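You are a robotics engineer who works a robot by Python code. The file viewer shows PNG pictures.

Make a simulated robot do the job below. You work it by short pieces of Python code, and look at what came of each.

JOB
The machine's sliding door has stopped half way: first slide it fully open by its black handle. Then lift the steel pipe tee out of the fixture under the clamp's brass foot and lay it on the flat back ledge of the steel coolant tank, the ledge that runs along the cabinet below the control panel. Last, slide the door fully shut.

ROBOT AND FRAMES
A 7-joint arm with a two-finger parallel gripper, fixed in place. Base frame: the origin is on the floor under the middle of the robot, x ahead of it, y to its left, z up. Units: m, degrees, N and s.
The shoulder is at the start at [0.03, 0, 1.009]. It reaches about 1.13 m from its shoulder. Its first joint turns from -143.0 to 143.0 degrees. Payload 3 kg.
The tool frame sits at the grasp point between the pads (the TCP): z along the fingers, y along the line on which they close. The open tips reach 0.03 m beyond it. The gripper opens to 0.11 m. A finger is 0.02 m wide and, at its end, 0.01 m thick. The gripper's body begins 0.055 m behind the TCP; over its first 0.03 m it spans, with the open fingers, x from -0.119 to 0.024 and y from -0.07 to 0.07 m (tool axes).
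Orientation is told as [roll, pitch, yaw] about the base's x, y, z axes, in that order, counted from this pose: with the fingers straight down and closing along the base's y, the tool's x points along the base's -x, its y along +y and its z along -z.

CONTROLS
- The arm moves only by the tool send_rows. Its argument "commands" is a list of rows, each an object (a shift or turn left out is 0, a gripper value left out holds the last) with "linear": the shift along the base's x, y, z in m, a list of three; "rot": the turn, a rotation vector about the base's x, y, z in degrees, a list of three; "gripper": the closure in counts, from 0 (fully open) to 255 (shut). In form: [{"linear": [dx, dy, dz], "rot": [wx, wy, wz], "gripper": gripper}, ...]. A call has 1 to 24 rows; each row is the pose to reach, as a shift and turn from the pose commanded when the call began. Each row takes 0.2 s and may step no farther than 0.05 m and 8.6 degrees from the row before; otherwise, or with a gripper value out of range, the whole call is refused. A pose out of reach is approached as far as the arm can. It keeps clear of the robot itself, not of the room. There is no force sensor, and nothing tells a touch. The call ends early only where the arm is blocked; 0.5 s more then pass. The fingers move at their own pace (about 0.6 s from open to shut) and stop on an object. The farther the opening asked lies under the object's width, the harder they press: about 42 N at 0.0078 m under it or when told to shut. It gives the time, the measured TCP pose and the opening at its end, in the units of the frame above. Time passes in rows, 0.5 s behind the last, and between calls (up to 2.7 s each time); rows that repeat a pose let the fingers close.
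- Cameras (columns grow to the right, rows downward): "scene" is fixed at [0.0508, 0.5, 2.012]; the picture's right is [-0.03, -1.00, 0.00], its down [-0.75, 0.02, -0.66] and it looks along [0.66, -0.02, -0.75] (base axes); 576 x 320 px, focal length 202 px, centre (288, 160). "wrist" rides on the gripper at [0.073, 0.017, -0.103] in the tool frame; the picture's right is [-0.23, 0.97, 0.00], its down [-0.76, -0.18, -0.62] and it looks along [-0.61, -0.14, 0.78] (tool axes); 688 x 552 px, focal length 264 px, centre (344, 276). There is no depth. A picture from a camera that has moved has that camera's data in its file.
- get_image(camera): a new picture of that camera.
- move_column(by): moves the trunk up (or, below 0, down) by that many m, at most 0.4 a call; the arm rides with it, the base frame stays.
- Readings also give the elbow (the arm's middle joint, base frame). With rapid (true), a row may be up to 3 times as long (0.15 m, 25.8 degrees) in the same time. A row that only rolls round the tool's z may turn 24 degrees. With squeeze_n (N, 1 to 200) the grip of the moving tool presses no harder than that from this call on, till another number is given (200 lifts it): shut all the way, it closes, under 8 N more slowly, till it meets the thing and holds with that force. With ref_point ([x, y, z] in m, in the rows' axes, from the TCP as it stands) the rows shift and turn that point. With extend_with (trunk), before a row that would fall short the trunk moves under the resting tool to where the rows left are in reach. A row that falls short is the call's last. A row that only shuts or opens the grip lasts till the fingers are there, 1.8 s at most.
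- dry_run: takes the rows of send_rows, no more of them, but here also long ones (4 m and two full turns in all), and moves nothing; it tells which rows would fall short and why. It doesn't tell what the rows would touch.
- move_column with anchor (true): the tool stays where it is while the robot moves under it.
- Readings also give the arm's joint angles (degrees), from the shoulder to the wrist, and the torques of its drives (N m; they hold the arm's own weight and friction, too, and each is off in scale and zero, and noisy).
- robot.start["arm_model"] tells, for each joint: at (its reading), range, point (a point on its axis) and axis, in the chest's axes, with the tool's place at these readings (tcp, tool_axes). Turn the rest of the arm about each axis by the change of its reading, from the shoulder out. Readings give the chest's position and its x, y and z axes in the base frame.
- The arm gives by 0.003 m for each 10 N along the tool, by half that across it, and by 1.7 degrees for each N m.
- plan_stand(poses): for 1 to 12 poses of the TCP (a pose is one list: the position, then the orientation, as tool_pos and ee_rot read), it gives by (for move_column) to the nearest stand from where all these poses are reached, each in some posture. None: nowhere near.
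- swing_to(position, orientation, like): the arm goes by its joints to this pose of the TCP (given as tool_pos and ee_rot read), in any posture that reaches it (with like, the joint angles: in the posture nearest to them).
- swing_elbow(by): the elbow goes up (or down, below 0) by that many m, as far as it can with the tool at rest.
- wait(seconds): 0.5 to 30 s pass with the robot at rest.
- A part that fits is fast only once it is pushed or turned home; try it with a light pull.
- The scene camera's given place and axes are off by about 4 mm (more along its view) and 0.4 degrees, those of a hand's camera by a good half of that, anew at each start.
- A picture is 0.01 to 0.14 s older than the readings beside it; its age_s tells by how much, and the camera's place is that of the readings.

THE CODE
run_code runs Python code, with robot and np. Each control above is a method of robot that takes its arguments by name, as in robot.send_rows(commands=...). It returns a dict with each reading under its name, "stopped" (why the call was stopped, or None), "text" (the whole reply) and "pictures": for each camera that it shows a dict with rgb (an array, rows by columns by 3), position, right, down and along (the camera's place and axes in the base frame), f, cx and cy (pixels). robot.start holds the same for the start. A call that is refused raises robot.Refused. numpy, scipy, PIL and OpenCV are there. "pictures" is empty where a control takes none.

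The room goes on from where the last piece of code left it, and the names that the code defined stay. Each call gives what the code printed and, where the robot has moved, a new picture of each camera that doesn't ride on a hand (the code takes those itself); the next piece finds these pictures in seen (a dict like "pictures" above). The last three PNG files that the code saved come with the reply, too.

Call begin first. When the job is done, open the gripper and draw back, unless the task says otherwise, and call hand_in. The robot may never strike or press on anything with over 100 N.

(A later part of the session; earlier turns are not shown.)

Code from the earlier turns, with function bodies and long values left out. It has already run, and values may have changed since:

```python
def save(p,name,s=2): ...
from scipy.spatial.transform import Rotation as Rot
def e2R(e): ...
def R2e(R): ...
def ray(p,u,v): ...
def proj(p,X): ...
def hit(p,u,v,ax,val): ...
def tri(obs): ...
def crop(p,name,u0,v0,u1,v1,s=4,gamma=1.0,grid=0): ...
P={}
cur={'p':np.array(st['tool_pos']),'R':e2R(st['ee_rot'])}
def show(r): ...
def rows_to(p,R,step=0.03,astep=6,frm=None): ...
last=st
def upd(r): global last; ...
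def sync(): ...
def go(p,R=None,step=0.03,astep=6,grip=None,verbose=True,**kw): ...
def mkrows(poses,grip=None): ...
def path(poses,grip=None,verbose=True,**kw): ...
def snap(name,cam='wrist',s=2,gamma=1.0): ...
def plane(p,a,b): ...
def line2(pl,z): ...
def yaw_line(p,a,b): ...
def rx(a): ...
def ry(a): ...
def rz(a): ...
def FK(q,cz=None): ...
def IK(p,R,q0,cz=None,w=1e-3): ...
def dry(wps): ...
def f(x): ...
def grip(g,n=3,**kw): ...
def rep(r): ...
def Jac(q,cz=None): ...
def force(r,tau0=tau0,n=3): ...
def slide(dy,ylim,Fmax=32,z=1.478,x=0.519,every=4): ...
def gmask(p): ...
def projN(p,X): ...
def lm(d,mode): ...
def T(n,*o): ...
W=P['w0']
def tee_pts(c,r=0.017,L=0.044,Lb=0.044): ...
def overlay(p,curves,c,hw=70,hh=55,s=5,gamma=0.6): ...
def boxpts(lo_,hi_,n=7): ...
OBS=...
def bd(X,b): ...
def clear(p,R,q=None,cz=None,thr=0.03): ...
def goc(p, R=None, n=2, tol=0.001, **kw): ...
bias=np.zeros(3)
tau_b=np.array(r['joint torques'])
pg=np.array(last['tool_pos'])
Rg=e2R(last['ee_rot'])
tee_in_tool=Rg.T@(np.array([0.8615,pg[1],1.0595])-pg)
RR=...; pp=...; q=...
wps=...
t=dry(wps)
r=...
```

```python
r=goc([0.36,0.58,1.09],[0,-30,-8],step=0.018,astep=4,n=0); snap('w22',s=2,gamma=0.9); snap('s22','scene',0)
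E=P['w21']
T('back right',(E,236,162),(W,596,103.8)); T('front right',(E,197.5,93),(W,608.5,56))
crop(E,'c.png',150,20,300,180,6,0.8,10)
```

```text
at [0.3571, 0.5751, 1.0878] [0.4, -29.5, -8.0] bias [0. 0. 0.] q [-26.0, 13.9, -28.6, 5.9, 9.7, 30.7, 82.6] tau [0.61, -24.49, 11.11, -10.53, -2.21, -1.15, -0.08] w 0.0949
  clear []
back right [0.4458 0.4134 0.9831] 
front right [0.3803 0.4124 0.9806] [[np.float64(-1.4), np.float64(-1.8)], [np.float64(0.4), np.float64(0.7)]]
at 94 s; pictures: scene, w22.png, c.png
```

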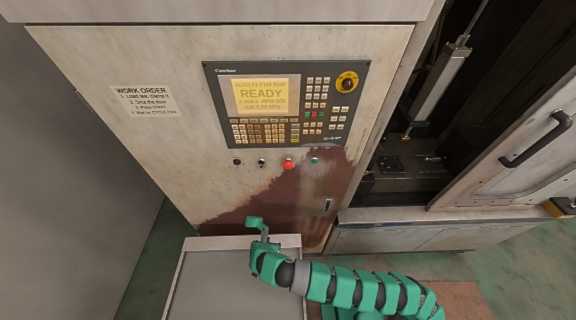

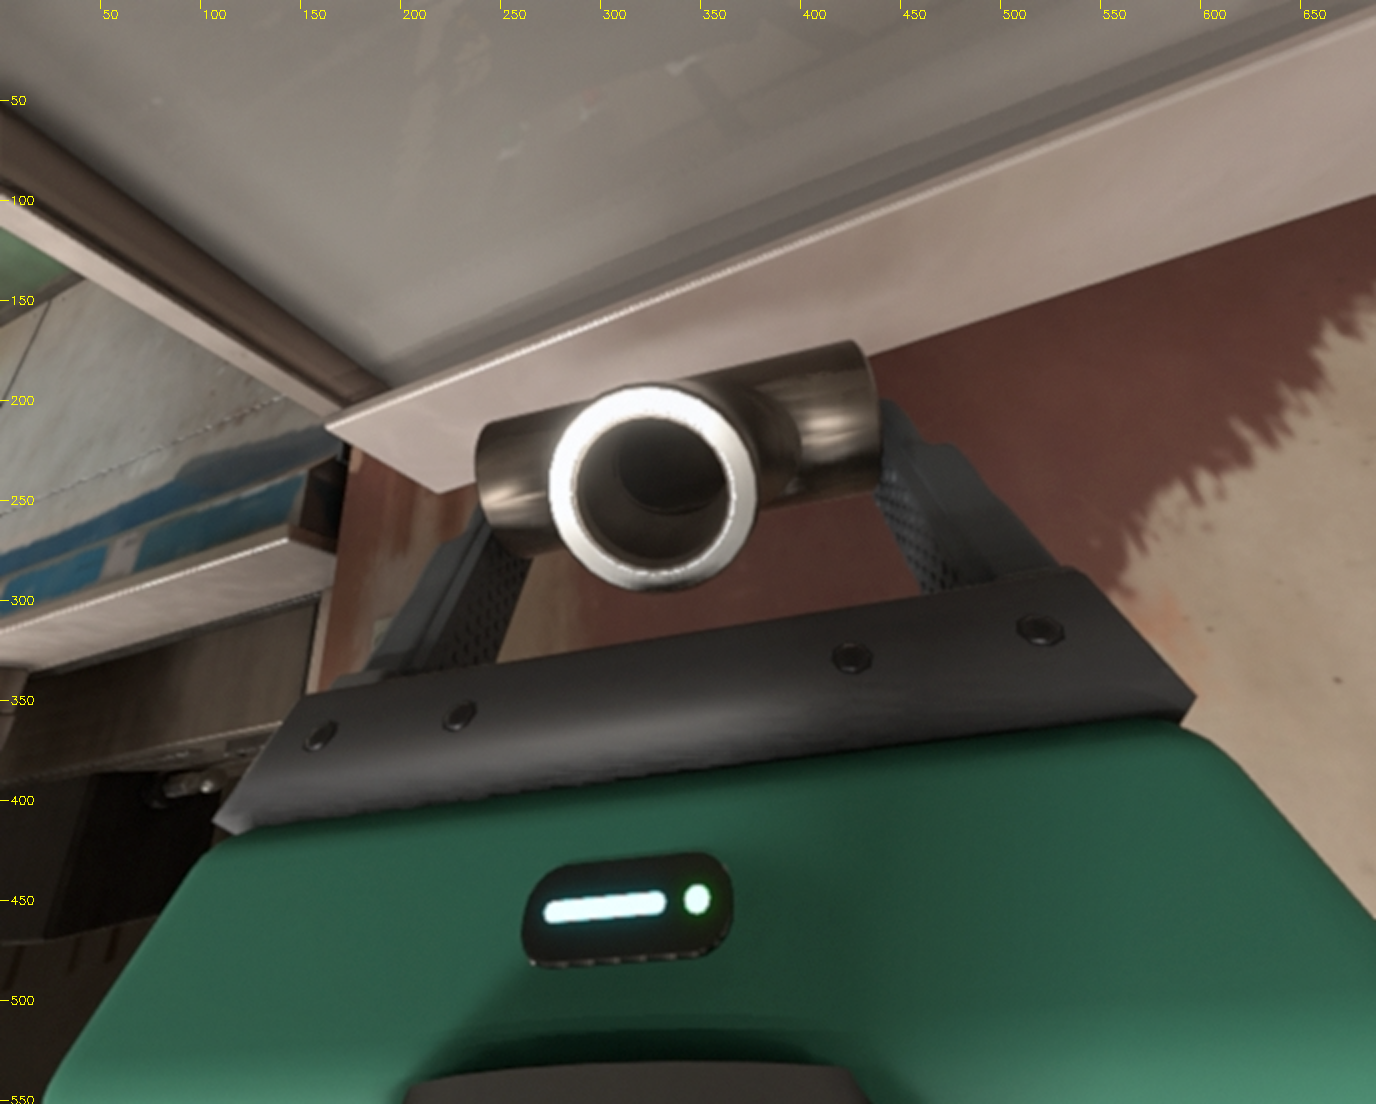

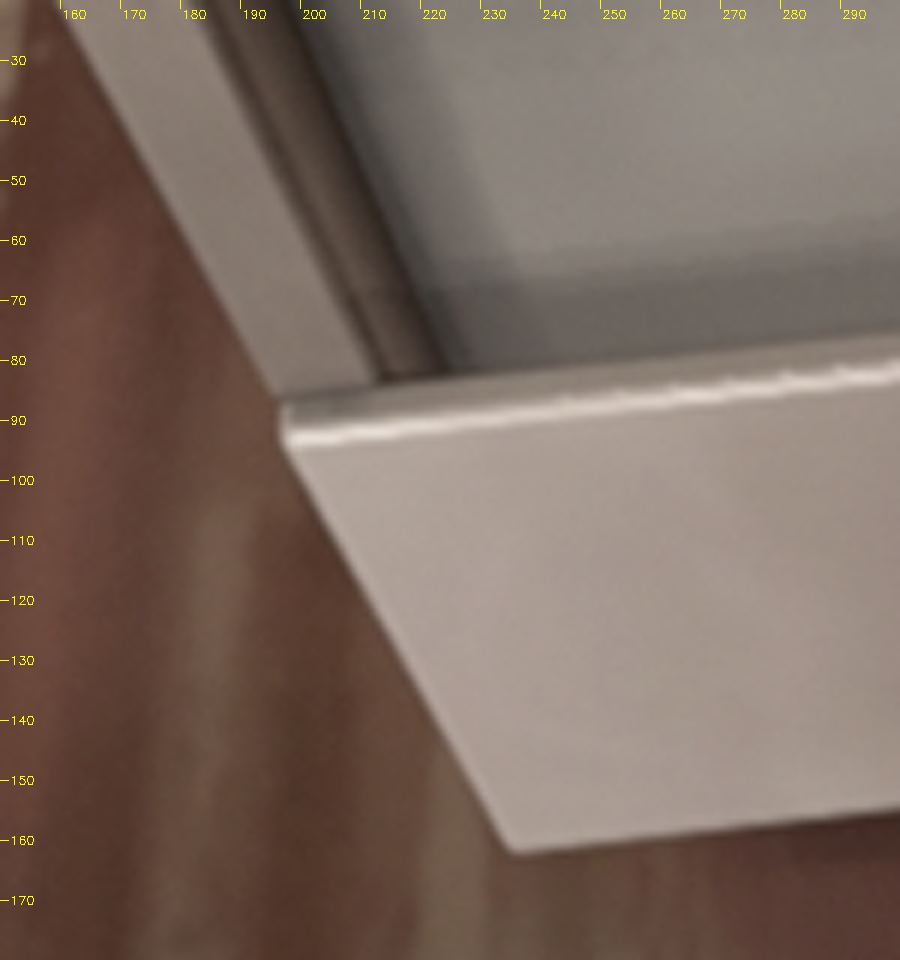

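```python
F_=P['w22']
T('back right',(E,235.5,162),(F_,219.5,246.8),(W,596,103.8)); T('front right',(E,197.3,93.5),(F_,163,213.7),(W,608.5,56))
T('back right',(E,235.5,162),(F_,219.5,246.8)); T('front right',(E,197.3,93.5),(F_,163,213.7))
def line_x(pl,x):
    A_=np.array([n[1:] for n,c_ in pl]);b=np.array([c_-n[0]*x for n,c_ in pl]);return np.linalg.lstsq(A_,b,rcond=None)[0]
for nm,l1,l2 in (('liquid',((198,20),(225,82)),((0,51),(196,192))),('rim outer',((159,20),(196,86)),((0,112),(160,205))),('rim inner',((180,20),(212,84)),((0,96),(170,205)))):
    print(nm,[line_x([plane(E,*l1),plane(F_,*l2)],x).round(4) for x in (0.33,0.37)])
for z in (0.978,0.982,0.986):
    print(z,'back',hit(E,688,108,2,z).round(4),hit(E,400,146,2,z).round(4),hit(F_,688,97,2,z).round(4),hit(F_,440,177,2,z).round(4),'front',hit(E,688,41,2,z).round(4),hit(E,300,82.5,2,z).round(4),hit(F_,688,10,2,z).round(4),hit(F_,300,159,2,z).round(4))
```

```text
back right [0.4452 0.4123 0.9855] [[np.float64(-1.4), np.float64(1.1)], [np.float64(0.1), np.float64(-1.6)], [np.float64(0.8), np.float64(0.2)]]
front right [0.38   0.4114 0.9834] [[np.float64(-3.1), np.float64(0.5)], [np.float64(0.1), np.float64(-2.3)], [np.float64(1.1), np.float64(0.6)]]
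back right [0.441  0.4157 0.9896] 
front right [0.3767 0.4158 0.989 ] 
liquid [array([0.4274, 0.9569]), array([0.4269, 0.9558])]
rim outer [array([0.4146, 0.9824]), array([0.4147, 0.9818])]
rim inner [array([0.4262, 0.9847]), array([0.4272, 0.9866])]
0.978 back [0.4529 0.8693 0.978 ] [0.4571 0.5723 0.978 ] [0.4575 0.8227 0.978 ] [0.4584 0.647  0.978 ] front [0.3856 0.7817 0.978 ] [0.3842 0.4846 0.978 ] [0.3867 0.7771 0.978 ] [0.3855 0.5431 0.978 ]
0.982 back [0.4486 0.8614 0.982 ] [0.4528 0.5706 0.982 ] [0.4523 0.8174 0.982 ] [0.4533 0.646  0.982 ] front [0.3827 0.7757 0.982 ] [0.3813 0.4848 0.982 ] [0.3833 0.7729 0.982 ] [0.3821 0.5447 0.982 ]
0.986 back [0.4443 0.8536 0.986 ] [0.4484 0.5689 0.986 ] [0.4472 0.8122 0.986 ] [0.4481 0.645  0.986 ] front [0.3798 0.7696 0.986 ] [0.3784 0.4849 0.986 ] [0.3799 0.7688 0.986 ] [0.3787 0.5462 0.986 ]
at 94 s; pictures: none, as the robot has not moved
```

```python
OBS['tank']=([-0.3,0.412,0],[0.38,1.0,0.958]); OBS['ledge']=([0.378,0.412,0],[0.449,1.0,0.986]); OBS['rim']=([-0.3,0.412,0],[0.38,0.428,0.984])
Rp=e2R([0,-66,0])
def tcp_for(cz_,x=0.424,y=0.57): return np.array([x,y,cz_])-Rp@tee_in_tool
print(tcp_for(1.003))
t=dry([([0.39,0.57,1.08],[0,-50,0]),(tcp_for(1.04),Rp),(tcp_for(0.995),Rp)]); print(t)
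q=np.array(last['joint angles'])
for z in (1.04,1.003):
    q,a,b=IK(tcp_for(z),Rp,q); print(q.round(0),a,clear(tcp_for(z),Rp,q,thr=0.04))
if t.startswith('every'):
    r=goc([0.39,0.57,1.08],[0,-50,0],step=0.015,astep=4,n=0)
    r=goc(tcp_for(1.04),Rp,step=0.01,astep=3,n=1); snap('w23',s=2,gamma=0.9); snap('s23','scene',0)
```

```text
[0.41466089 0.57007941 1.01973752]
every row is in reach
[-32.  12. -36.  14. -19.  21. 102.] 7.471481409825831e-08 []
[-34.  14. -36.  14. -23.  21. 107.] 6.452718715799299e-09 [('cam', 'tank', 0.011), ('fing', 'ledge', 0.012)]
at [0.3864, 0.5657, 1.0779] [0.4, -49.7, -0.1] bias [0. 0. 0.] q [-33.6, 10.8, -32.0, 13.3, 0.0, 21.5, 84.4] tau [0.49, -26.46, 11.79, -5.76, -2.82, -1.62, -0.03] w 0.0949
  clear []
at [0.4129, 0.5705, 1.0571] [0.3, -65.9, -0.3] bias [1.7 4.8 2.3] q [-37.0, 12.8, -33.4, 14.7, -22.7, 20.6, 103.1] tau [-0.02, -29.34, 10.02, -5.92, -3.11, 0.9, 0.0] w 0.0949
  clear []
at 99 s; pictures: scene, w23.png
```

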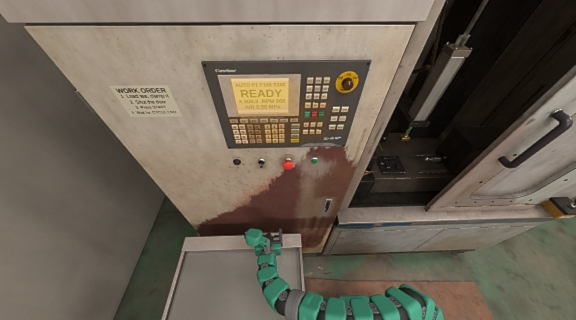

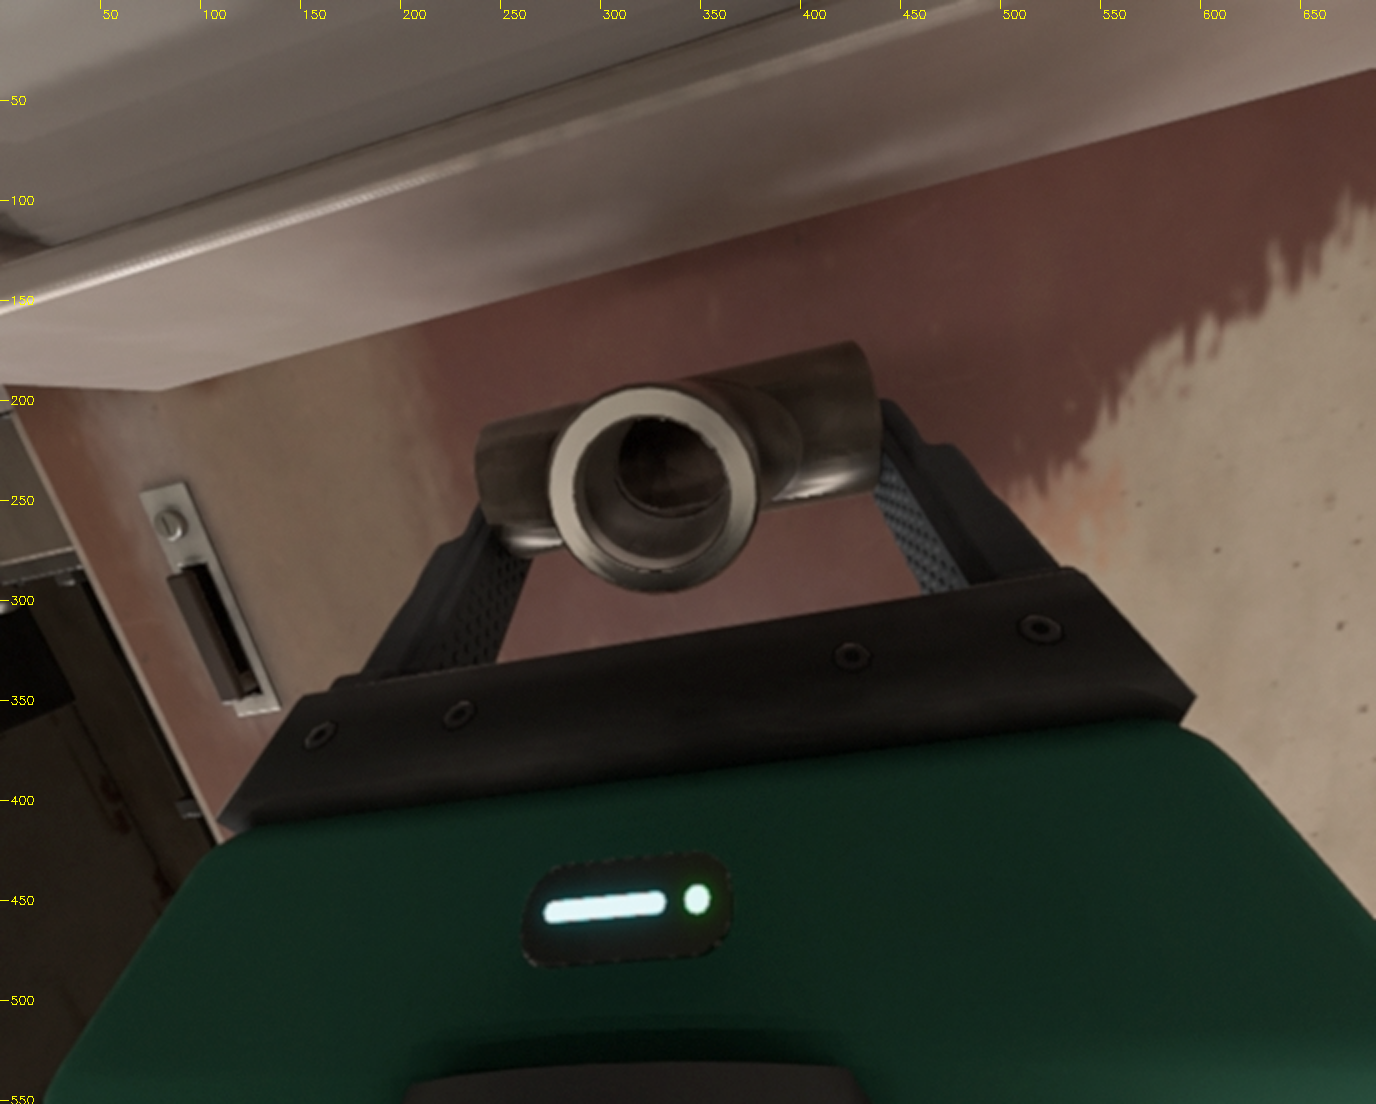

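```python
G_=P['w23']
def line_y(pl,y):
    A_=np.array([n[[0,2]] for n,c_ in pl]);b=np.array([c_-n[1]*y for n,c_ in pl]);return np.linalg.lstsq(A_,b,rcond=None)[0]
back=line_y([plane(E,(236,162),(688,108)),plane(F_,(219.5,246.8),(688,97)),plane(G_,(80,195),(688,34))],0.57)
front=line_y([plane(E,(198,93.5),(688,41)),plane(F_,(163,213.7),(688,10)),plane(G_,(0,155),(485,0))],0.57)
print('back',back,'front',front)
T('corner',(E,235.5,162),(F_,219.5,246.8),(G_,80,195))
r=goc(tcp_for(1.02),Rp,step=0.005,n=1); tau_c=np.array(r['joint torques']); snap('w24',s=1)
```

```text
back [0.43936714 0.99106251] front [0.37682103 0.98920854]
corner [0.4424 0.4154 0.9889] [[np.float64(0.8), np.float64(1.6)], [np.float64(0.3), np.float64(-0.7)], [np.float64(-2.7), np.float64(-0.2)]]
at [0.4138, 0.5689, 1.0364] [0.3, -65.9, -0.4] bias [2.2 4.7 1. ] q [-40.7, 14.0, -31.8, 16.1, -28.1, 19.8, 108.7] tau [0.12, -28.99, 8.02, -6.43, -3.1, 1.1, -0.03] w 0.0949
  clear [('cam', 'tank', 0.028), ('fing', 'ledge', 0.029)]
at 101 s; pictures: scene, w24.png
```

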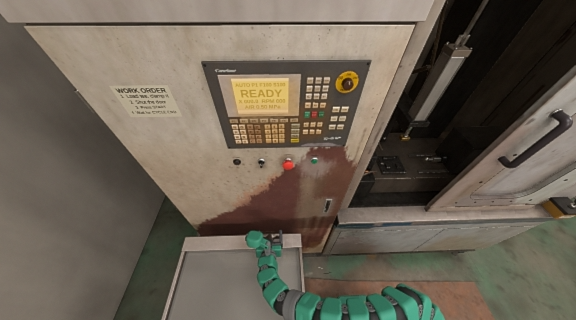

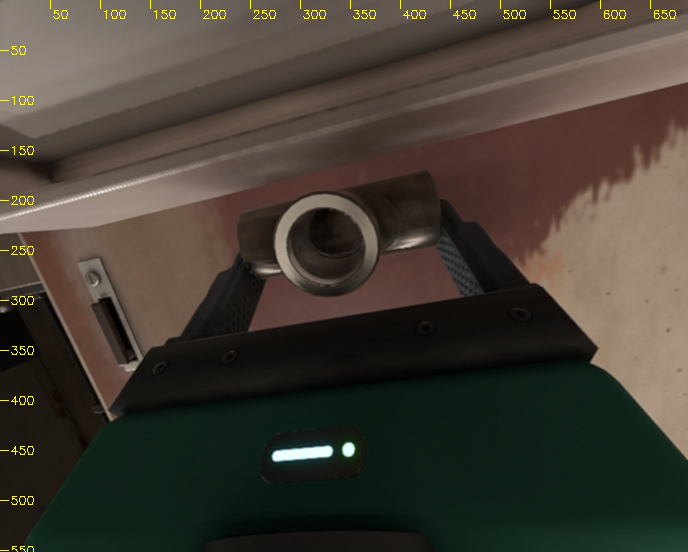

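```python
r=go(cur['p']+[-0.0025,0,-0.003],step=0.003,verbose=False); tau_c=np.array(r['joint torques']); print(r['tool_pos'])
for i in range(10):
    r=go(cur['p']+[0,0,-0.002],step=0.003,verbose=False); F=force(r,tau_c)[0]; print(cur['p'].round(4),r['tool_pos'],r['gripper_width'],F,r['joint angles'])
    if F[2]<-5.5 or np.linalg.norm(F)>12 or r['stopped']: break
p=snap('w25',s=0); crop(p,'d.png',140,90,560,330,3,0.8,50)
```

```text
[0.4124, 0.5706, 1.0327]
[0.4143 0.5748 1.0327] [0.4107, 0.5704, 1.0318] 0.0949 [ 0.4 -0.2  0.8] [-44.9, 14.5, -29.3, 17.1, -32.8, 19.5, 111.8]
[0.4143 0.5748 1.0307] [0.4119, 0.5711, 1.0294] 0.0949 [ 0.1 -0.4  0.9] [-44.7, 14.6, -29.4, 17.0, -32.9, 19.5, 111.9]
[0.4143 0.5748 1.0287] [0.4121, 0.5716, 1.0273] 0.0949 [ 0.1 -0.4  1. ] [-44.6, 14.6, -29.5, 17.0, -32.9, 19.5, 112.1]
[0.4143 0.5748 1.0267] [0.4109, 0.5699, 1.0246] 0.0949 [ 0.5 -0.1 -0.4] [-44.4, 14.7, -29.7, 17.0, -33.0, 19.5, 112.4]
[0.4143 0.5748 1.0247] [0.4107, 0.5694, 1.0243] 0.0949 [-0.7 -2.4 -6.5] [-44.3, 14.6, -30.0, 17.1, -33.1, 19.4, 112.7]
at 105 s; pictures: scene, d.png
```

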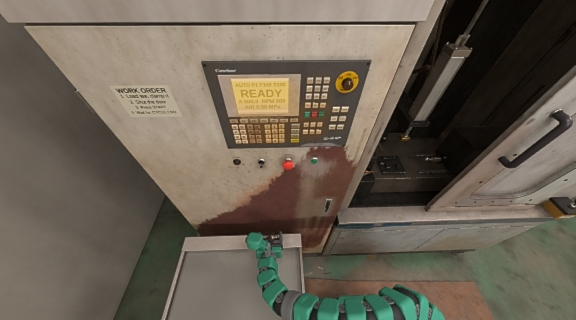

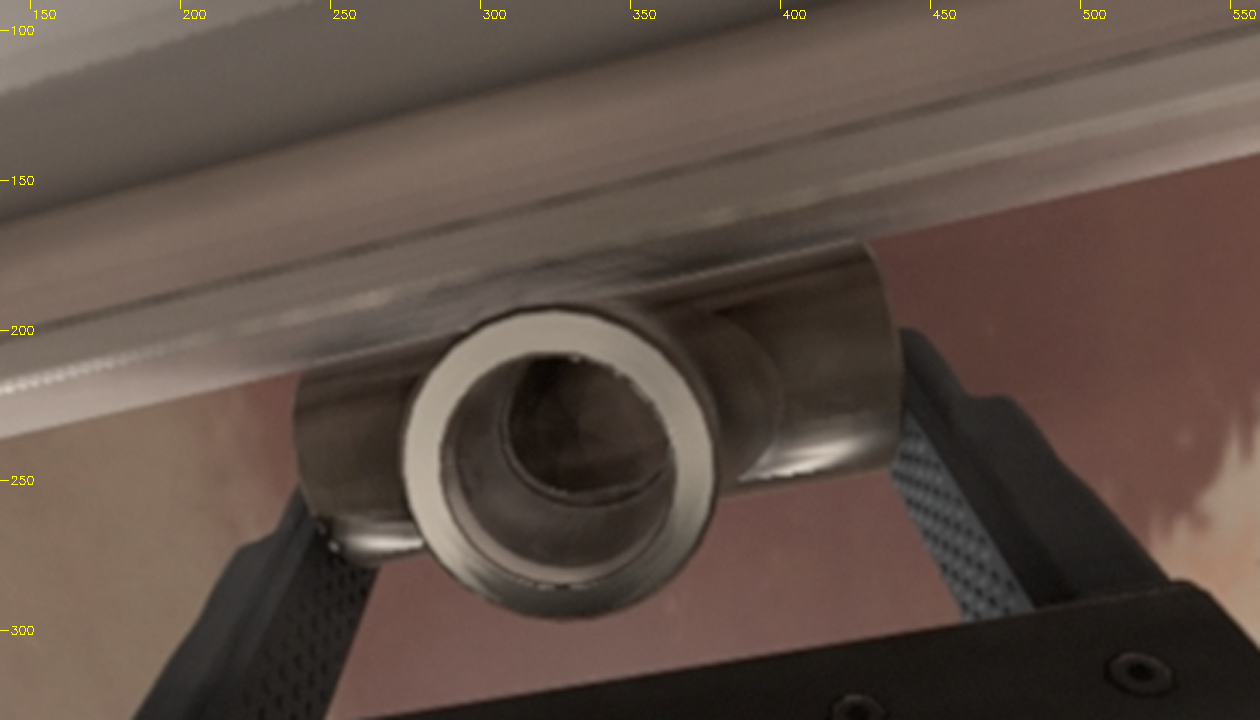

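```python
ctr=cur['p']+cur['R']@tee_in_tool; Rn=e2R([0,-68.5,0])
r=go(ctr-Rn@tee_in_tool,Rn,astep=1,verbose=False); print(r['tool_pos'],force(r,tau_c)[0])
r=robot.send_rows(commands=[{'gripper':25},{'gripper':25},{'gripper':12},{'gripper':0},{'gripper':0},{'gripper':0}],squeeze_n=10); upd(r); show(r)
p=snap('w26',s=0); crop(p,'d.png',140,90,560,330,3,0.8,50)
```

```text
[0.4102, 0.5696, 1.0245] [-1.5 -2.9 -9.6]
{'stopped': None, 't': 107.7, 'tool_pos': [0.4098, 0.5711, 1.0217], 'ee_rot': [0.1, -68.5, -0.1], 'gripper_width': 0.1104, 'joint angles': [-44.5, 15.0, -30.5, 17.1, -35.5, 19.9, 115.7], 'joint torques': [0.38, -18.97, 5.62, -2.6, -1.82, 0.43, 0.0], 'elbow': [0.0804, 0.4014, 1.236], 'trunk travel left (down, up)': [-0.301, 0.189]}
at 108 s; pictures: scene, d.png
```

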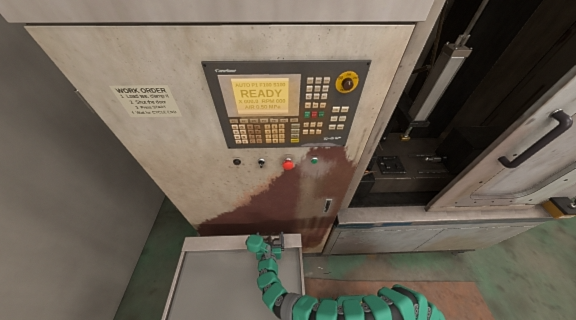

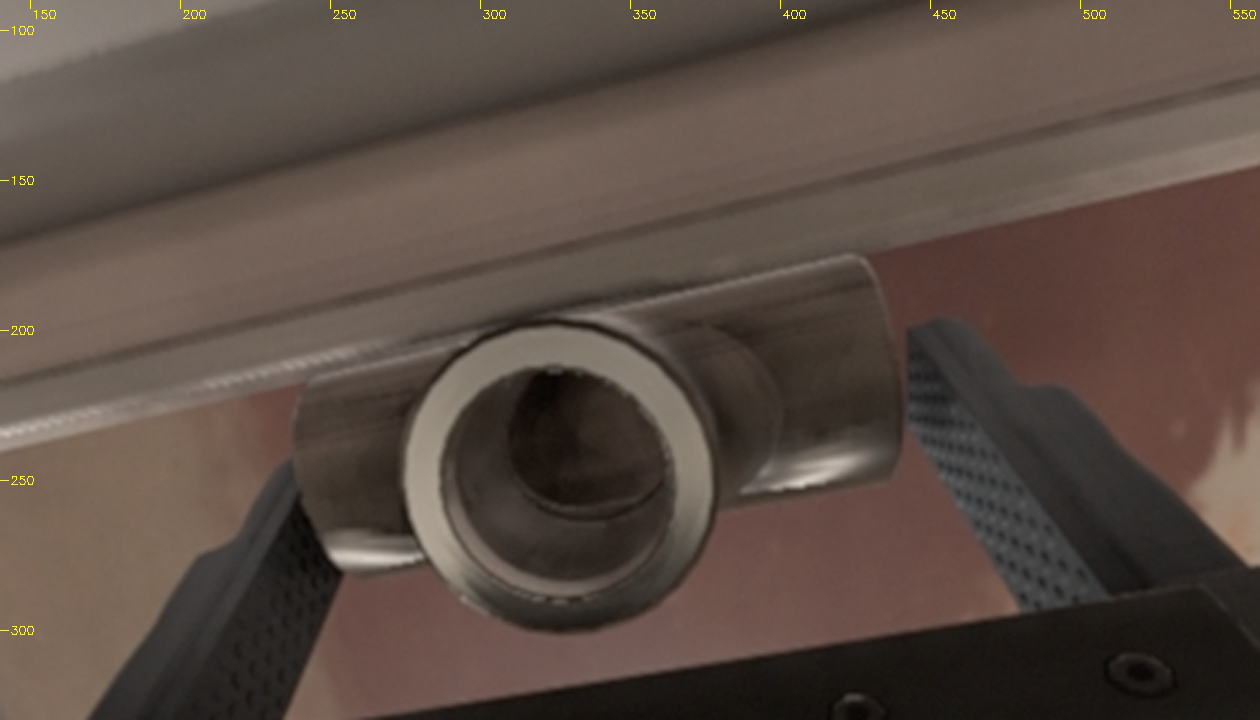

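```python
r=go(cur['p']+[-0.006,0,0.04],step=0.005)
r=goc([0.37,0.55,1.14],[0,-35,5],step=0.015,astep=4,n=0); p=snap('w27',s=2,gamma=0.9); snap('s27','scene',0)
```

```text
{'stopped': None, 't': 109.9, 'tool_pos': [0.4052, 0.5711, 1.0639], 'ee_rot': [0.2, -68.4, -0.1], 'gripper_width': 0.1104, 'joint angles': [-46.5, 13.7, -28.9, 17.3, -33.8, 20.0, 111.0], 'joint torques': [0.2, -18.59, 5.49, -2.54, -1.92, 0.35, 0.03], 'elbow': [0.07, 0.3942, 1.2647], 'trunk travel left (down, up)': [-0.301, 0.189]}
err [-0.0024 -0.0037 -0.0004]
at [0.37, 0.5507, 1.1392] [0.2, -34.7, 5.1] bias [2.2 4.7 1. ] q [-63.0, 10.9, -6.4, 17.0, -22.7, 21.8, 73.4] tau [1.01, -21.41, 0.77, -5.38, -1.45, -0.23, 0.0] w 0.1104
  clear []
at 112 s; pictures: scene, w27.png
```

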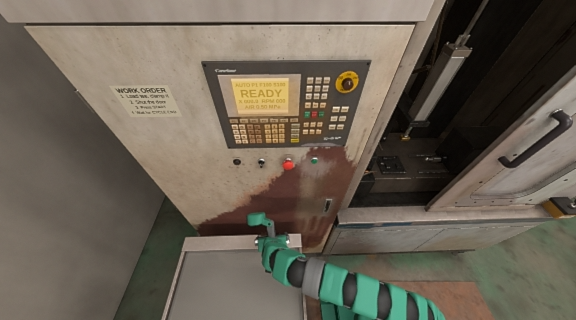

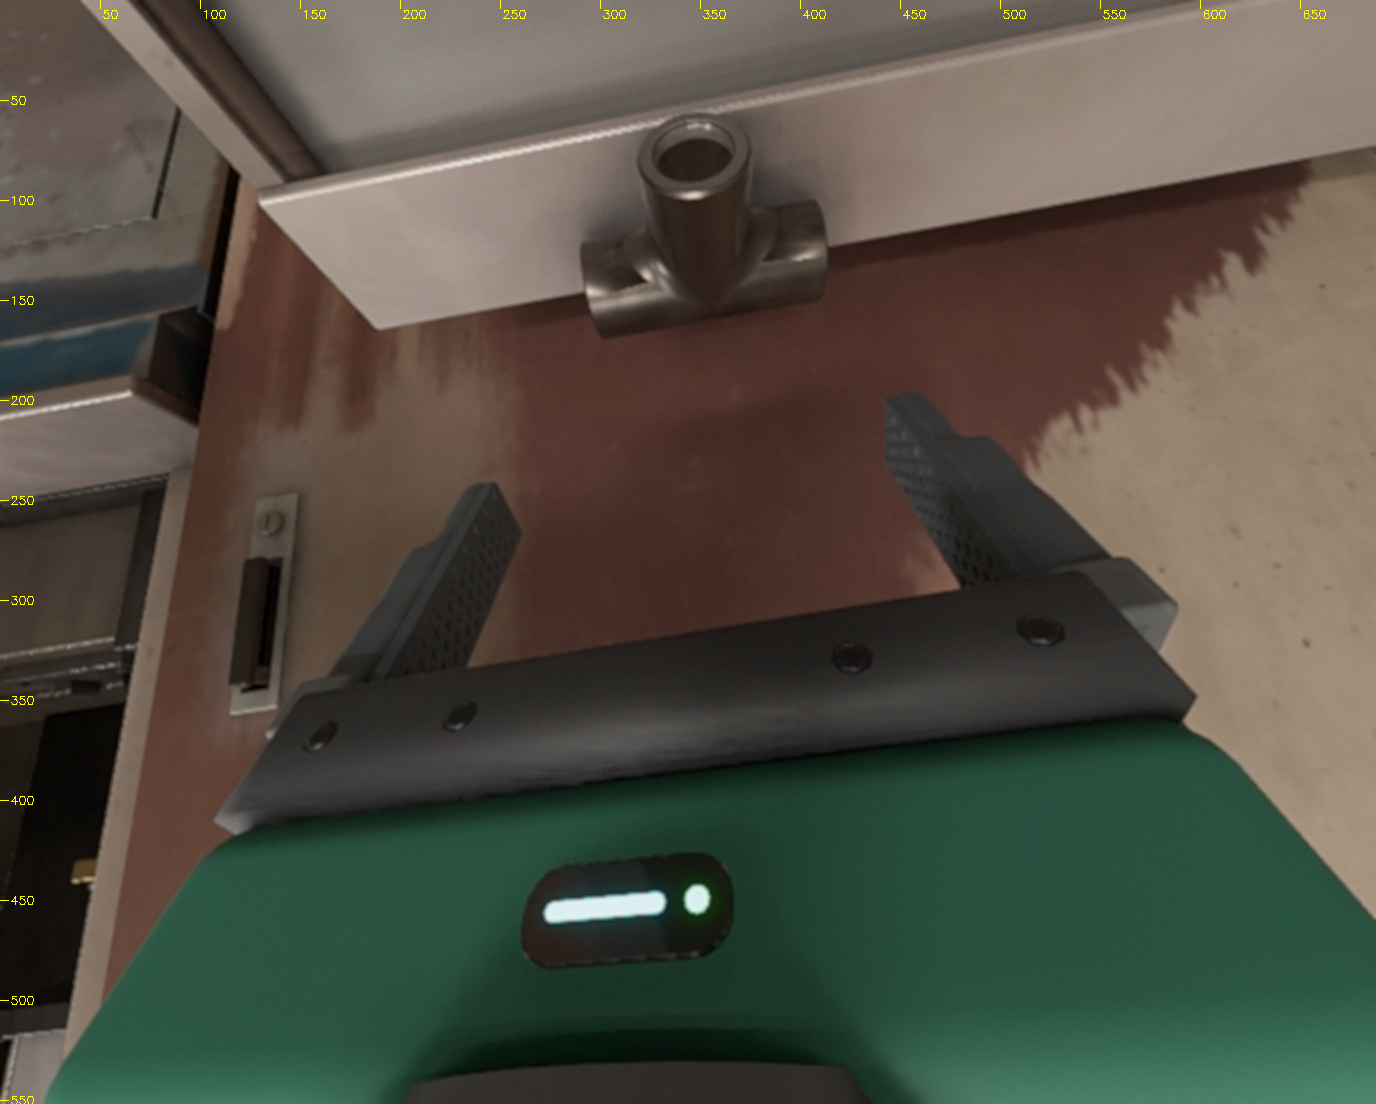

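```python
bias[:]=0
wps=[([0.36,0.35,1.20],[0,-35,20]),([0.38,0.10,1.32],[0,-45,10]),([0.40,-0.2,1.44],[0,-70,-10]),([0.42,-0.408,1.478],[0,-90,0])]
t=dry(wps+[([0.52,-0.408,1.478],[0,-90,0]),([0.52,-0.2,1.478],[0,-90,0]),([0.52,0.1,1.478],[0,-90,0])]); print(t)
if t.startswith('every'):
    for p_,e in wps:
        r=goc(p_,e,step=0.025,astep=5,n=0)
        if r['stopped']: break
    p=snap('w28',s=1,gamma=0.9); print(proj(p,[0.570,-0.2293-0.2205,1.4215]))
```

```text
every row is in reach
at [0.3574, 0.345, 1.1981] [0.6, -35.0, 19.9] bias [0. 0. 0.] q [-59.4, -1.2, 1.6, 28.1, -33.4, 15.8, 56.6] tau [-0.02, -13.22, -1.63, -3.0, -0.84, -1.0, -0.04] w 0.1104
  clear []
at [0.3783, 0.0974, 1.3191] [0.6, -44.7, 9.7] bias [0. 0. 0.] q [-36.2, -10.3, 11.0, 29.3, -47.2, 20.0, 42.7] tau [0.3, -5.64, -2.68, -5.88, -0.97, -0.61, 0.04] w 0.1104
  clear []
at [0.3947, -0.2051, 1.4364] [0.9, -69.6, -10.7] bias [0. 0. 0.] q [3.9, -12.6, 30.5, 26.5, -77.7, 17.9, 24.1] tau [0.11, -4.14, -4.22, -3.86, -0.66, -0.93, -0.02] w 0.1104
  clear []
at [0.4178, -0.4114, 1.4755] [38.9, -89.4, -38.6] bias [0. 0. 0.] q [5.5, -6.8, 36.6, 14.2, -24.6, 16.0, -52.9] tau [0.5, -6.37, -11.29, -4.06, 1.49, -0.04, 0.0] w 0.1104
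  clear []
[287.22750186 115.65602012]
at 123 s; pictures: scene, w28.png
```

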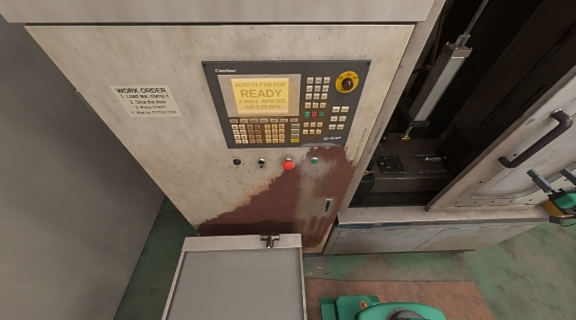

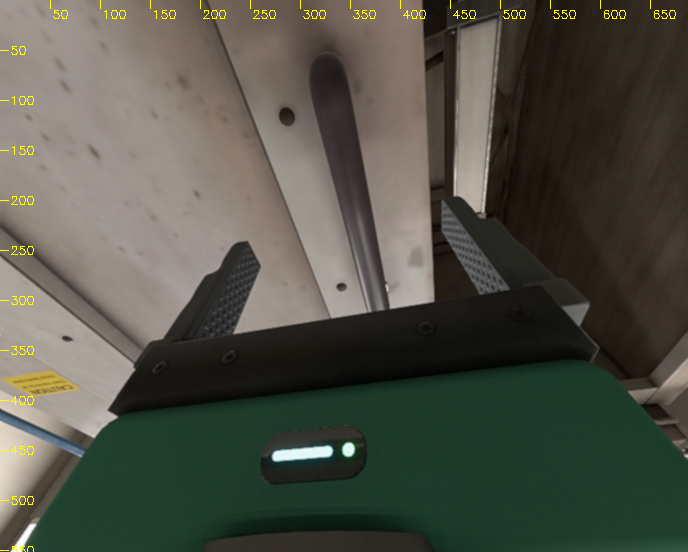

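```python
r=goc([0.519,-0.4075,1.477],[0,-90,0],step=0.015,n=1); tau0=np.array(r['joint torques'])
r=grip(255,6,squeeze_n=40); print(force(r,tau0)); snap('w29',s=1,gamma=0.8)
```

```text
at [0.5177, -0.4086, 1.4762] [-13.1, -89.7, 13.2] bias [1.9 2.9 0.9] q [4.7, -0.5, 31.4, 12.9, 0.9, 14.5, -63.6] tau [0.95, -10.41, -11.87, -3.24, 1.5, -0.48, -0.03] w 0.1104
  clear [('fing', 'door', 0.017)]
{'stopped': None, 't': 127.5, 'tool_pos': [0.5175, -0.4071, 1.4764], 'ee_rot': [-3.7, -89.7, 3.8], 'gripper_width': 0.0269, 'joint angles': [4.7, -0.5, 31.4, 12.9, 0.8, 14.6, -63.5], 'joint torques': [0.81, -11.27, -11.95, -8.08, 1.71, -3.36, -0.2], 'elbow': [0.0913, -0.2774, 1.4128], 'trunk travel left (down, up)': [-0.306, 0.184]}
err [-0.0034 -0.0025 -0.0015]
(array([ 3.4, -3. ,  2.8]), array([-0.2, -0.7,  0.7, -0.6, -0. ,  0. , -0.2]))
at 128 s; pictures: scene, w29.png
```

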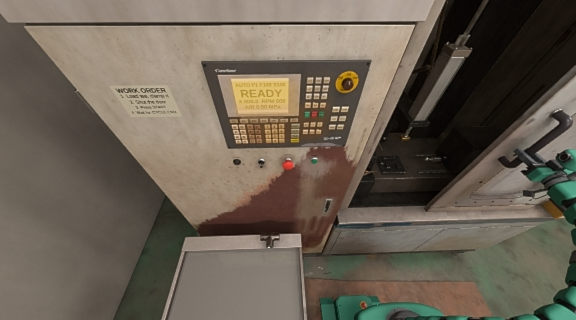

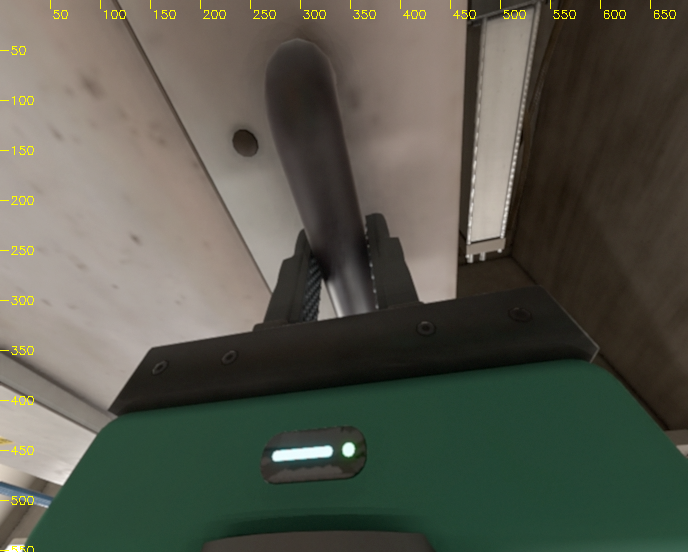

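```python
for y in (-0.36,-0.28,-0.19,-0.10,-0.02):
    r=go([0.5195,y,1.478],[0,-90,0],step=0.008,verbose=False); F,res=force(r,tau0)
    print(r['tool_pos'],((np.array(r['tool_pos'])-cur['p'])*1000).round(1),F,r['gripper_width'],r['joint angles'])
    if r['stopped'] or np.linalg.norm(F)>40: break
snap('w30',s=1,gamma=0.8)
```

```text
[0.5178, -0.3702, 1.4756] [ -1.7 -10.2  -2.4] [-5.6 11.9 -4. ] 0.0269 [9.7, -1.8, 30.6, 17.0, -0.9, 10.8, -59.9]
[0.5177, -0.29, 1.4748] [ -1.8 -10.   -3.2] [-0.1 11.2 -0.8] 0.0269 [15.3, -3.4, 27.7, 22.2, -0.5, 6.2, -53.7]
[0.5185, -0.2, 1.4746] [ -1.  -10.   -3.4] [ 0.6 13.3 -3.1] 0.0269 [16.3, -5.1, 22.7, 26.5, 3.3, 1.8, -46.8]
[0.5186, -0.1114, 1.4762] [ -0.9 -11.4  -1.8] [ 1.3 17.1  9.3] 0.0269 [11.1, -6.5, 15.2, 29.0, 10.2, -1.3, -38.7]
[0.518, -0.0308, 1.4755] [ -1.5 -10.8  -2.5] [ 3.8 21.4  0.6] 0.0269 [1.7, -7.2, 5.6, 30.1, 19.2, -3.1, -29.5]
at 140 s; pictures: scene, w30.png
```

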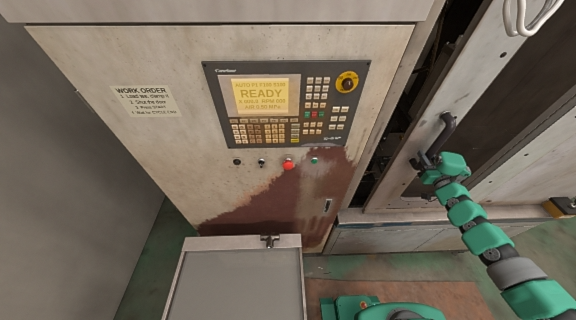

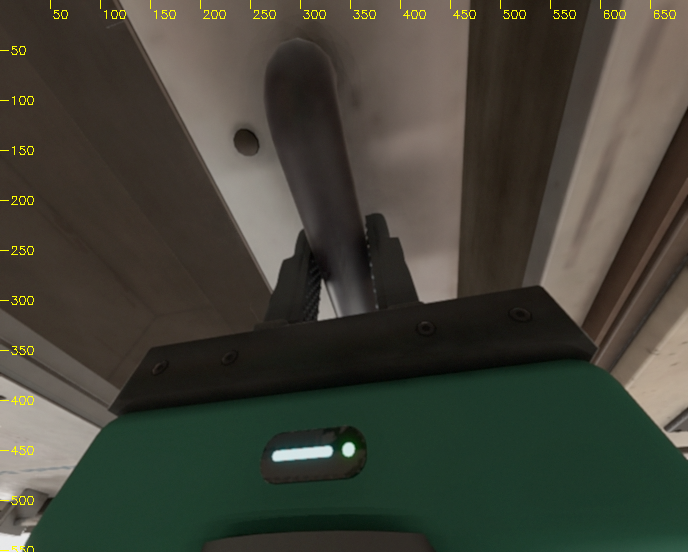

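```python
tau1=np.array([0.3,-6.5,-1.0,-4.8,0.1,-0.7,0.0])
for i in range(26):
    r=go([0.5195,cur['p'][1]+0.006,1.478],[0,-90,0],step=0.004,verbose=False); F,res=force(r,tau1)
    print(r['tool_pos'],((np.array(r['tool_pos'])-cur['p'])*1000).round(1),F,r['gripper_width'],r['joint angles'])
    if r['stopped'] or np.linalg.norm(F)>42: break
snap('w31',s=1,gamma=0.8); p=snap('s31','scene',0); crop(p,'c.png',310,0,510,240,5,0.8,20)
```

```text
[0.5177, -0.0243, 1.475] [ -1.8 -10.3  -3. ] [-2.6 18.7 -1. ] 0.0269 [0.9, -7.3, 5.0, 30.1, 19.8, -3.1, -28.8]
[0.5174, -0.0182, 1.4758] [ -2.1 -10.2  -2.2] [-2.7 17.6 -1.5] 0.0269 [0.0, -7.3, 4.0, 30.1, 20.8, -3.1, -28.0]
[0.5181, -0.0113, 1.4757] [-1.4 -9.3 -2.3] [ 0.7 17.6  1.7] 0.0269 [-0.8, -7.2, 3.1, 30.1, 21.6, -3.1, -27.2]
[0.5176, -0.0073, 1.4761] [ -1.9 -11.3  -1.9] [-0.5 20.4 -0.9] 0.0269 [-1.3, -7.2, 2.6, 30.1, 22.2, -3.2, -26.7]
[0.5177, 0.0005, 1.4753] [-1.8 -9.5 -2.7] [-0.  17.2  1.3] 0.0269 [-2.2, -7.2, 1.5, 30.1, 23.2, -3.2, -25.7]
[0.5183, 0.0048, 1.4748] [ -1.2 -11.2  -3.2] [-0.1 18.   1.1] 0.0269 [-3.0, -7.2, 0.6, 30.1, 24.0, -3.1, -25.0]
[0.5173, 0.0126, 1.4766] [-2.2 -9.4 -1.4] [ 0.4 16.   1.1] 0.0269 [-3.8, -7.2, -0.3, 30.1, 25.0, -3.1, -24.1]
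[0.5174, 0.0177, 1.4746] [ -2.1 -10.3  -3.4] [ 1.5 17.7  0.8] 0.0269 [-4.4, -7.2, -1.1, 30.1, 25.7, -3.1, -23.5]
[0.517, 0.0234, 1.4746] [ -2.5 -10.6  -3.4] [-0.6 16.8  0.2] 0.0269 [-5.2, -7.1, -2.0, 30.1, 26.6, -3.0, -22.6]
[0.5169, 0.0305, 1.4748] [-2.6 -9.5 -3.2] [ 0.1 18.4  0.5] 0.0269 [-6.0, -7.1, -2.9, 30.0, 27.5, -3.0, -21.8]
[0.5181, 0.0344, 1.4754] [ -1.4 -11.6  -2.6] [-3.2 19.1 -3.2] 0.0269 [-6.6, -7.1, -3.6, 30.0, 28.1, -3.0, -21.2]
[0.5189, 0.04, 1.4764] [ -0.6 -12.   -1.6] [-1.4 17.5 -2.7] 0.0269 [-7.3, -7.0, -4.5, 30.0, 29.0, -2.9, -20.4]
[0.5171, 0.049, 1.4758] [-2.4 -9.  -2.2] [-0.7 17.1 -2.3] 0.0269 [-8.0, -7.0, -5.5, 29.9, 30.0, -2.8, -19.5]
[0.518, 0.0524, 1.4761] [ -1.5 -11.6  -1.9] [-0.3 18.9 -1.4] 0.0269 [-8.6, -6.9, -6.4, 29.9, 30.9, -2.7, -18.7]
[0.5179, 0.0601, 1.4751] [-1.6 -9.9 -2.9] [-0.4 17.5 -0.9] 0.0269 [-9.2, -6.9, -7.3, 29.8, 31.8, -2.6, -17.9]
[0.5178, 0.0634, 1.4755] [ -1.7 -12.6  -2.5] [-0.7 26.  -0.1] 0.0269 [-9.6, -6.8, -8.0, 29.7, 32.4, -2.5, -17.3]
STOP t: 153.2
tool_pos: [0.5178, 0.0634, 1.4754]
ee_rot: [9.6, -89.7, -9.9]
gripper_width: 0.0269
joint angles: [-9.5, -6.8, -8.0, 29.8, 32.3, -2.5, -17.2]
joint torques: [-6.46, -4.24, 0.61, -10.3, -0.3, 3.2, 0.15]
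elbow: [0.0432, 0.063, 1.5004]
joints allow a turn about the tool's z of: [280.0, -290.0]
trunk travel left (down, up): [-0.305, 0.185]
chest position: [0.0001, -0.0003, 1.0139]
chest axes: [[1.0, -0.0001, -0.0003], [0.0001, 1.0, 0.0013], [0.0003, -0.0013, 1.0]]
stopped in row 2: the arm was blocked; the commanded pose is now the measured one
[0.5178, 0.0634, 1.4754] [0. 0. 0.] [-1.6 13.5 -1. ] 0.0269 [-9.5, -6.8, -8.0, 29.8, 32.3, -2.5, -17.2]
at 153 s; pictures: scene, w31.png, c.png
```

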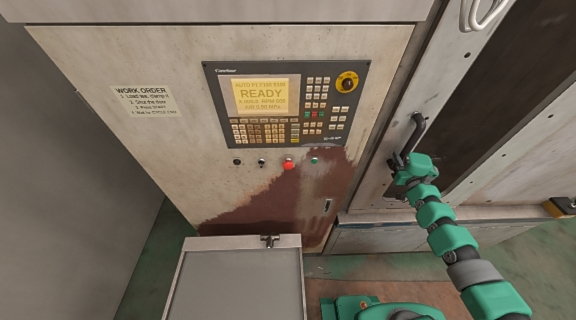

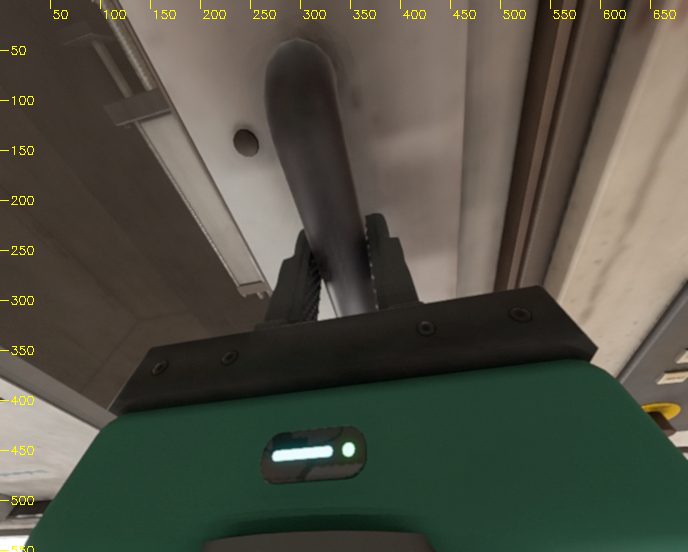

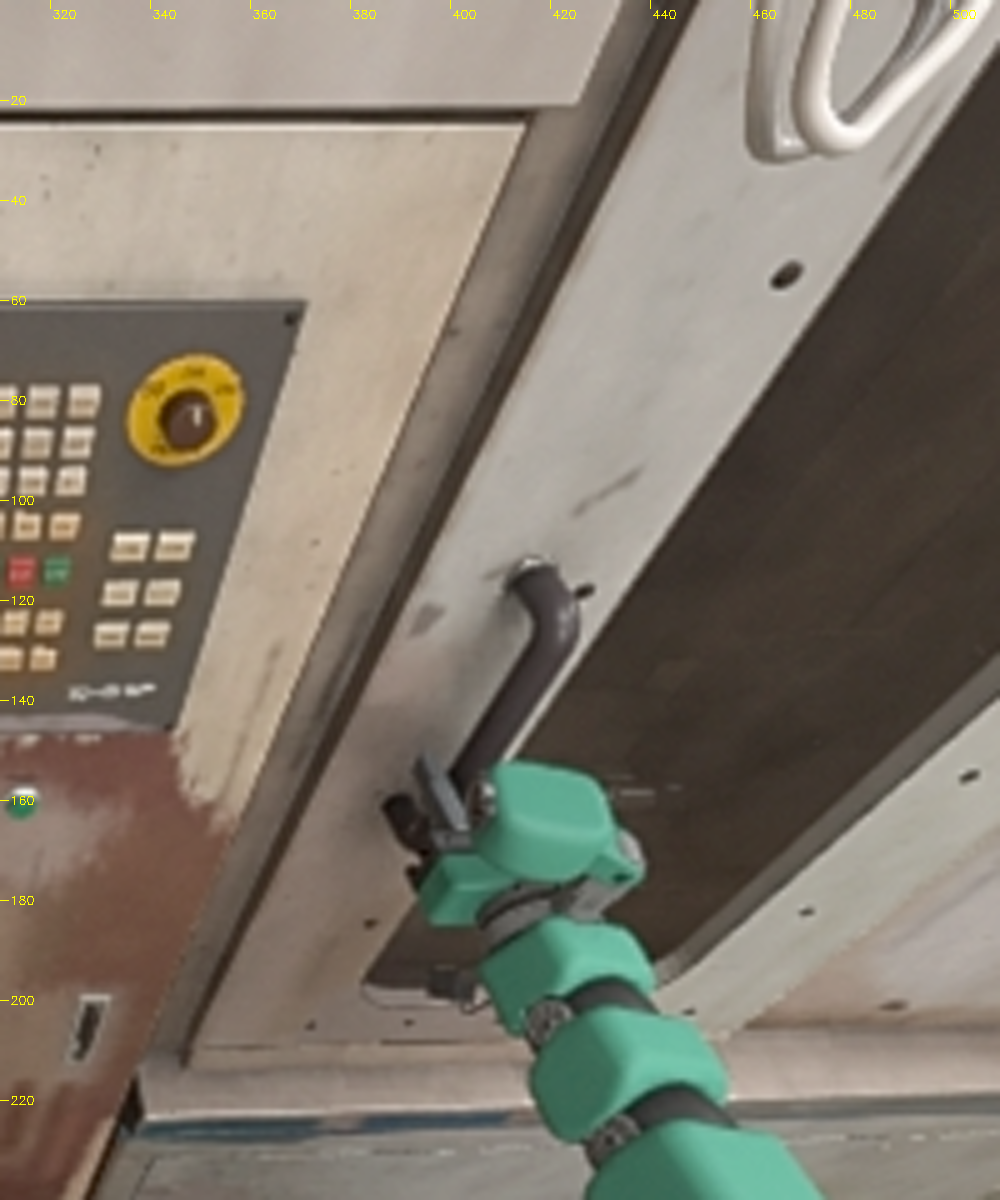

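```python
r=go([0.519,cur['p'][1]+0.012,1.476],[0,-90,0],step=0.006,verbose=False); print(r['tool_pos'],force(r,tau1)[0])
if not r['stopped']:
    r=go([0.519,0.066,1.476],[0,-90,0],step=0.006,verbose=False); print(r['tool_pos'],force(r,tau1)[0])
snap('w32',s=0)
r=grip(70,4)
r=go([0.41,0.06,1.476],[0,-90,0],step=0.015); r=grip(0,3)
p=snap('w33',s=2,gamma=0.8); print(proj(p,[0.570,-0.2293+0.2497,1.4215]))
```

```text
STOP t: 154.2
tool_pos: [0.5178, 0.0634, 1.4754]
ee_rot: [18.6, -89.9, -19.4]
gripper_width: 0.0269
joint angles: [-9.5, -6.8, -8.4, 29.8, 32.6, -2.5, -16.6]
joint torques: [-6.4, -2.08, 0.91, -13.37, -0.5, 2.64, 0.09]
elbow: [0.0468, 0.0645, 1.5008]
joints allow a turn about the tool's z of: [280.0, -290.0]
trunk travel left (down, up): [-0.305, 0.185]
chest position: [-0.0001, -0.0003, 1.0139]
chest axes: [[1.0, -0.0001, -0.0001], [0.0001, 1.0, 0.0013], [0.0001, -0.0013, 1.0]]
stopped in row 3: the arm was blocked; the commanded pose is now the measured one
[0.5178, 0.0634, 1.4754] [ 1.6 14.3  0. ]
{'stopped': None, 't': 155.6, 'tool_pos': [0.5188, 0.0683, 1.4766], 'ee_rot': [2.7, -89.9, -3.6], 'gripper_width': 0.0796, 'joint angles': [-9.7, -6.8, -8.9, 29.6, 33.2, -2.4, -16.2], 'joint torques': [0.44, -8.01, 1.02, -6.39, -0.01, -1.06, 0.0], 'elbow': [0.044, 0.0687, 1.503], 'trunk travel left (down, up)': [-0.305, 0.185]}
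err [0.001  0.0049 0.0012]
{'stopped': None, 't': 157.7, 'tool_pos': [0.4115, 0.0649, 1.4761], 'ee_rot': [-166.1, -89.8, 165.9], 'gripper_width': 0.0796, 'joint angles': [-18.1, -12.1, -14.5, 32.5, 35.4, -0.1, -12.5], 'joint torques': [0.65, -5.6, 0.45, -6.04, 0.15, -1.25, 0.05], 'elbow': [-0.0642, 0.0679, 1.4743], 'trunk travel left (down, up)': [-0.305, 0.185]}
err [0.0015 0.0049 0.0001]
{'stopped': None, 't': 158.6, 'tool_pos': [0.4108, 0.0648, 1.4762], 'ee_rot': [-165.5, -89.9, 165.2], 'gripper_width': 0.1098, 'joint angles': [-18.1, -12.2, -14.4, 32.6, 35.4, -0.1, -12.6], 'joint torques': [0.59, -3.95, 0.67, -6.12, 0.07, -1.07, 0.01], 'elbow': [-0.0656, 0.0639, 1.4706], 'trunk travel left (down, up)': [-0.305, 0.185]}
err [0.0008 0.0048 0.0002]
[278.85846864 114.0880457 ]
at 159 s; pictures: scene, w33.png
```

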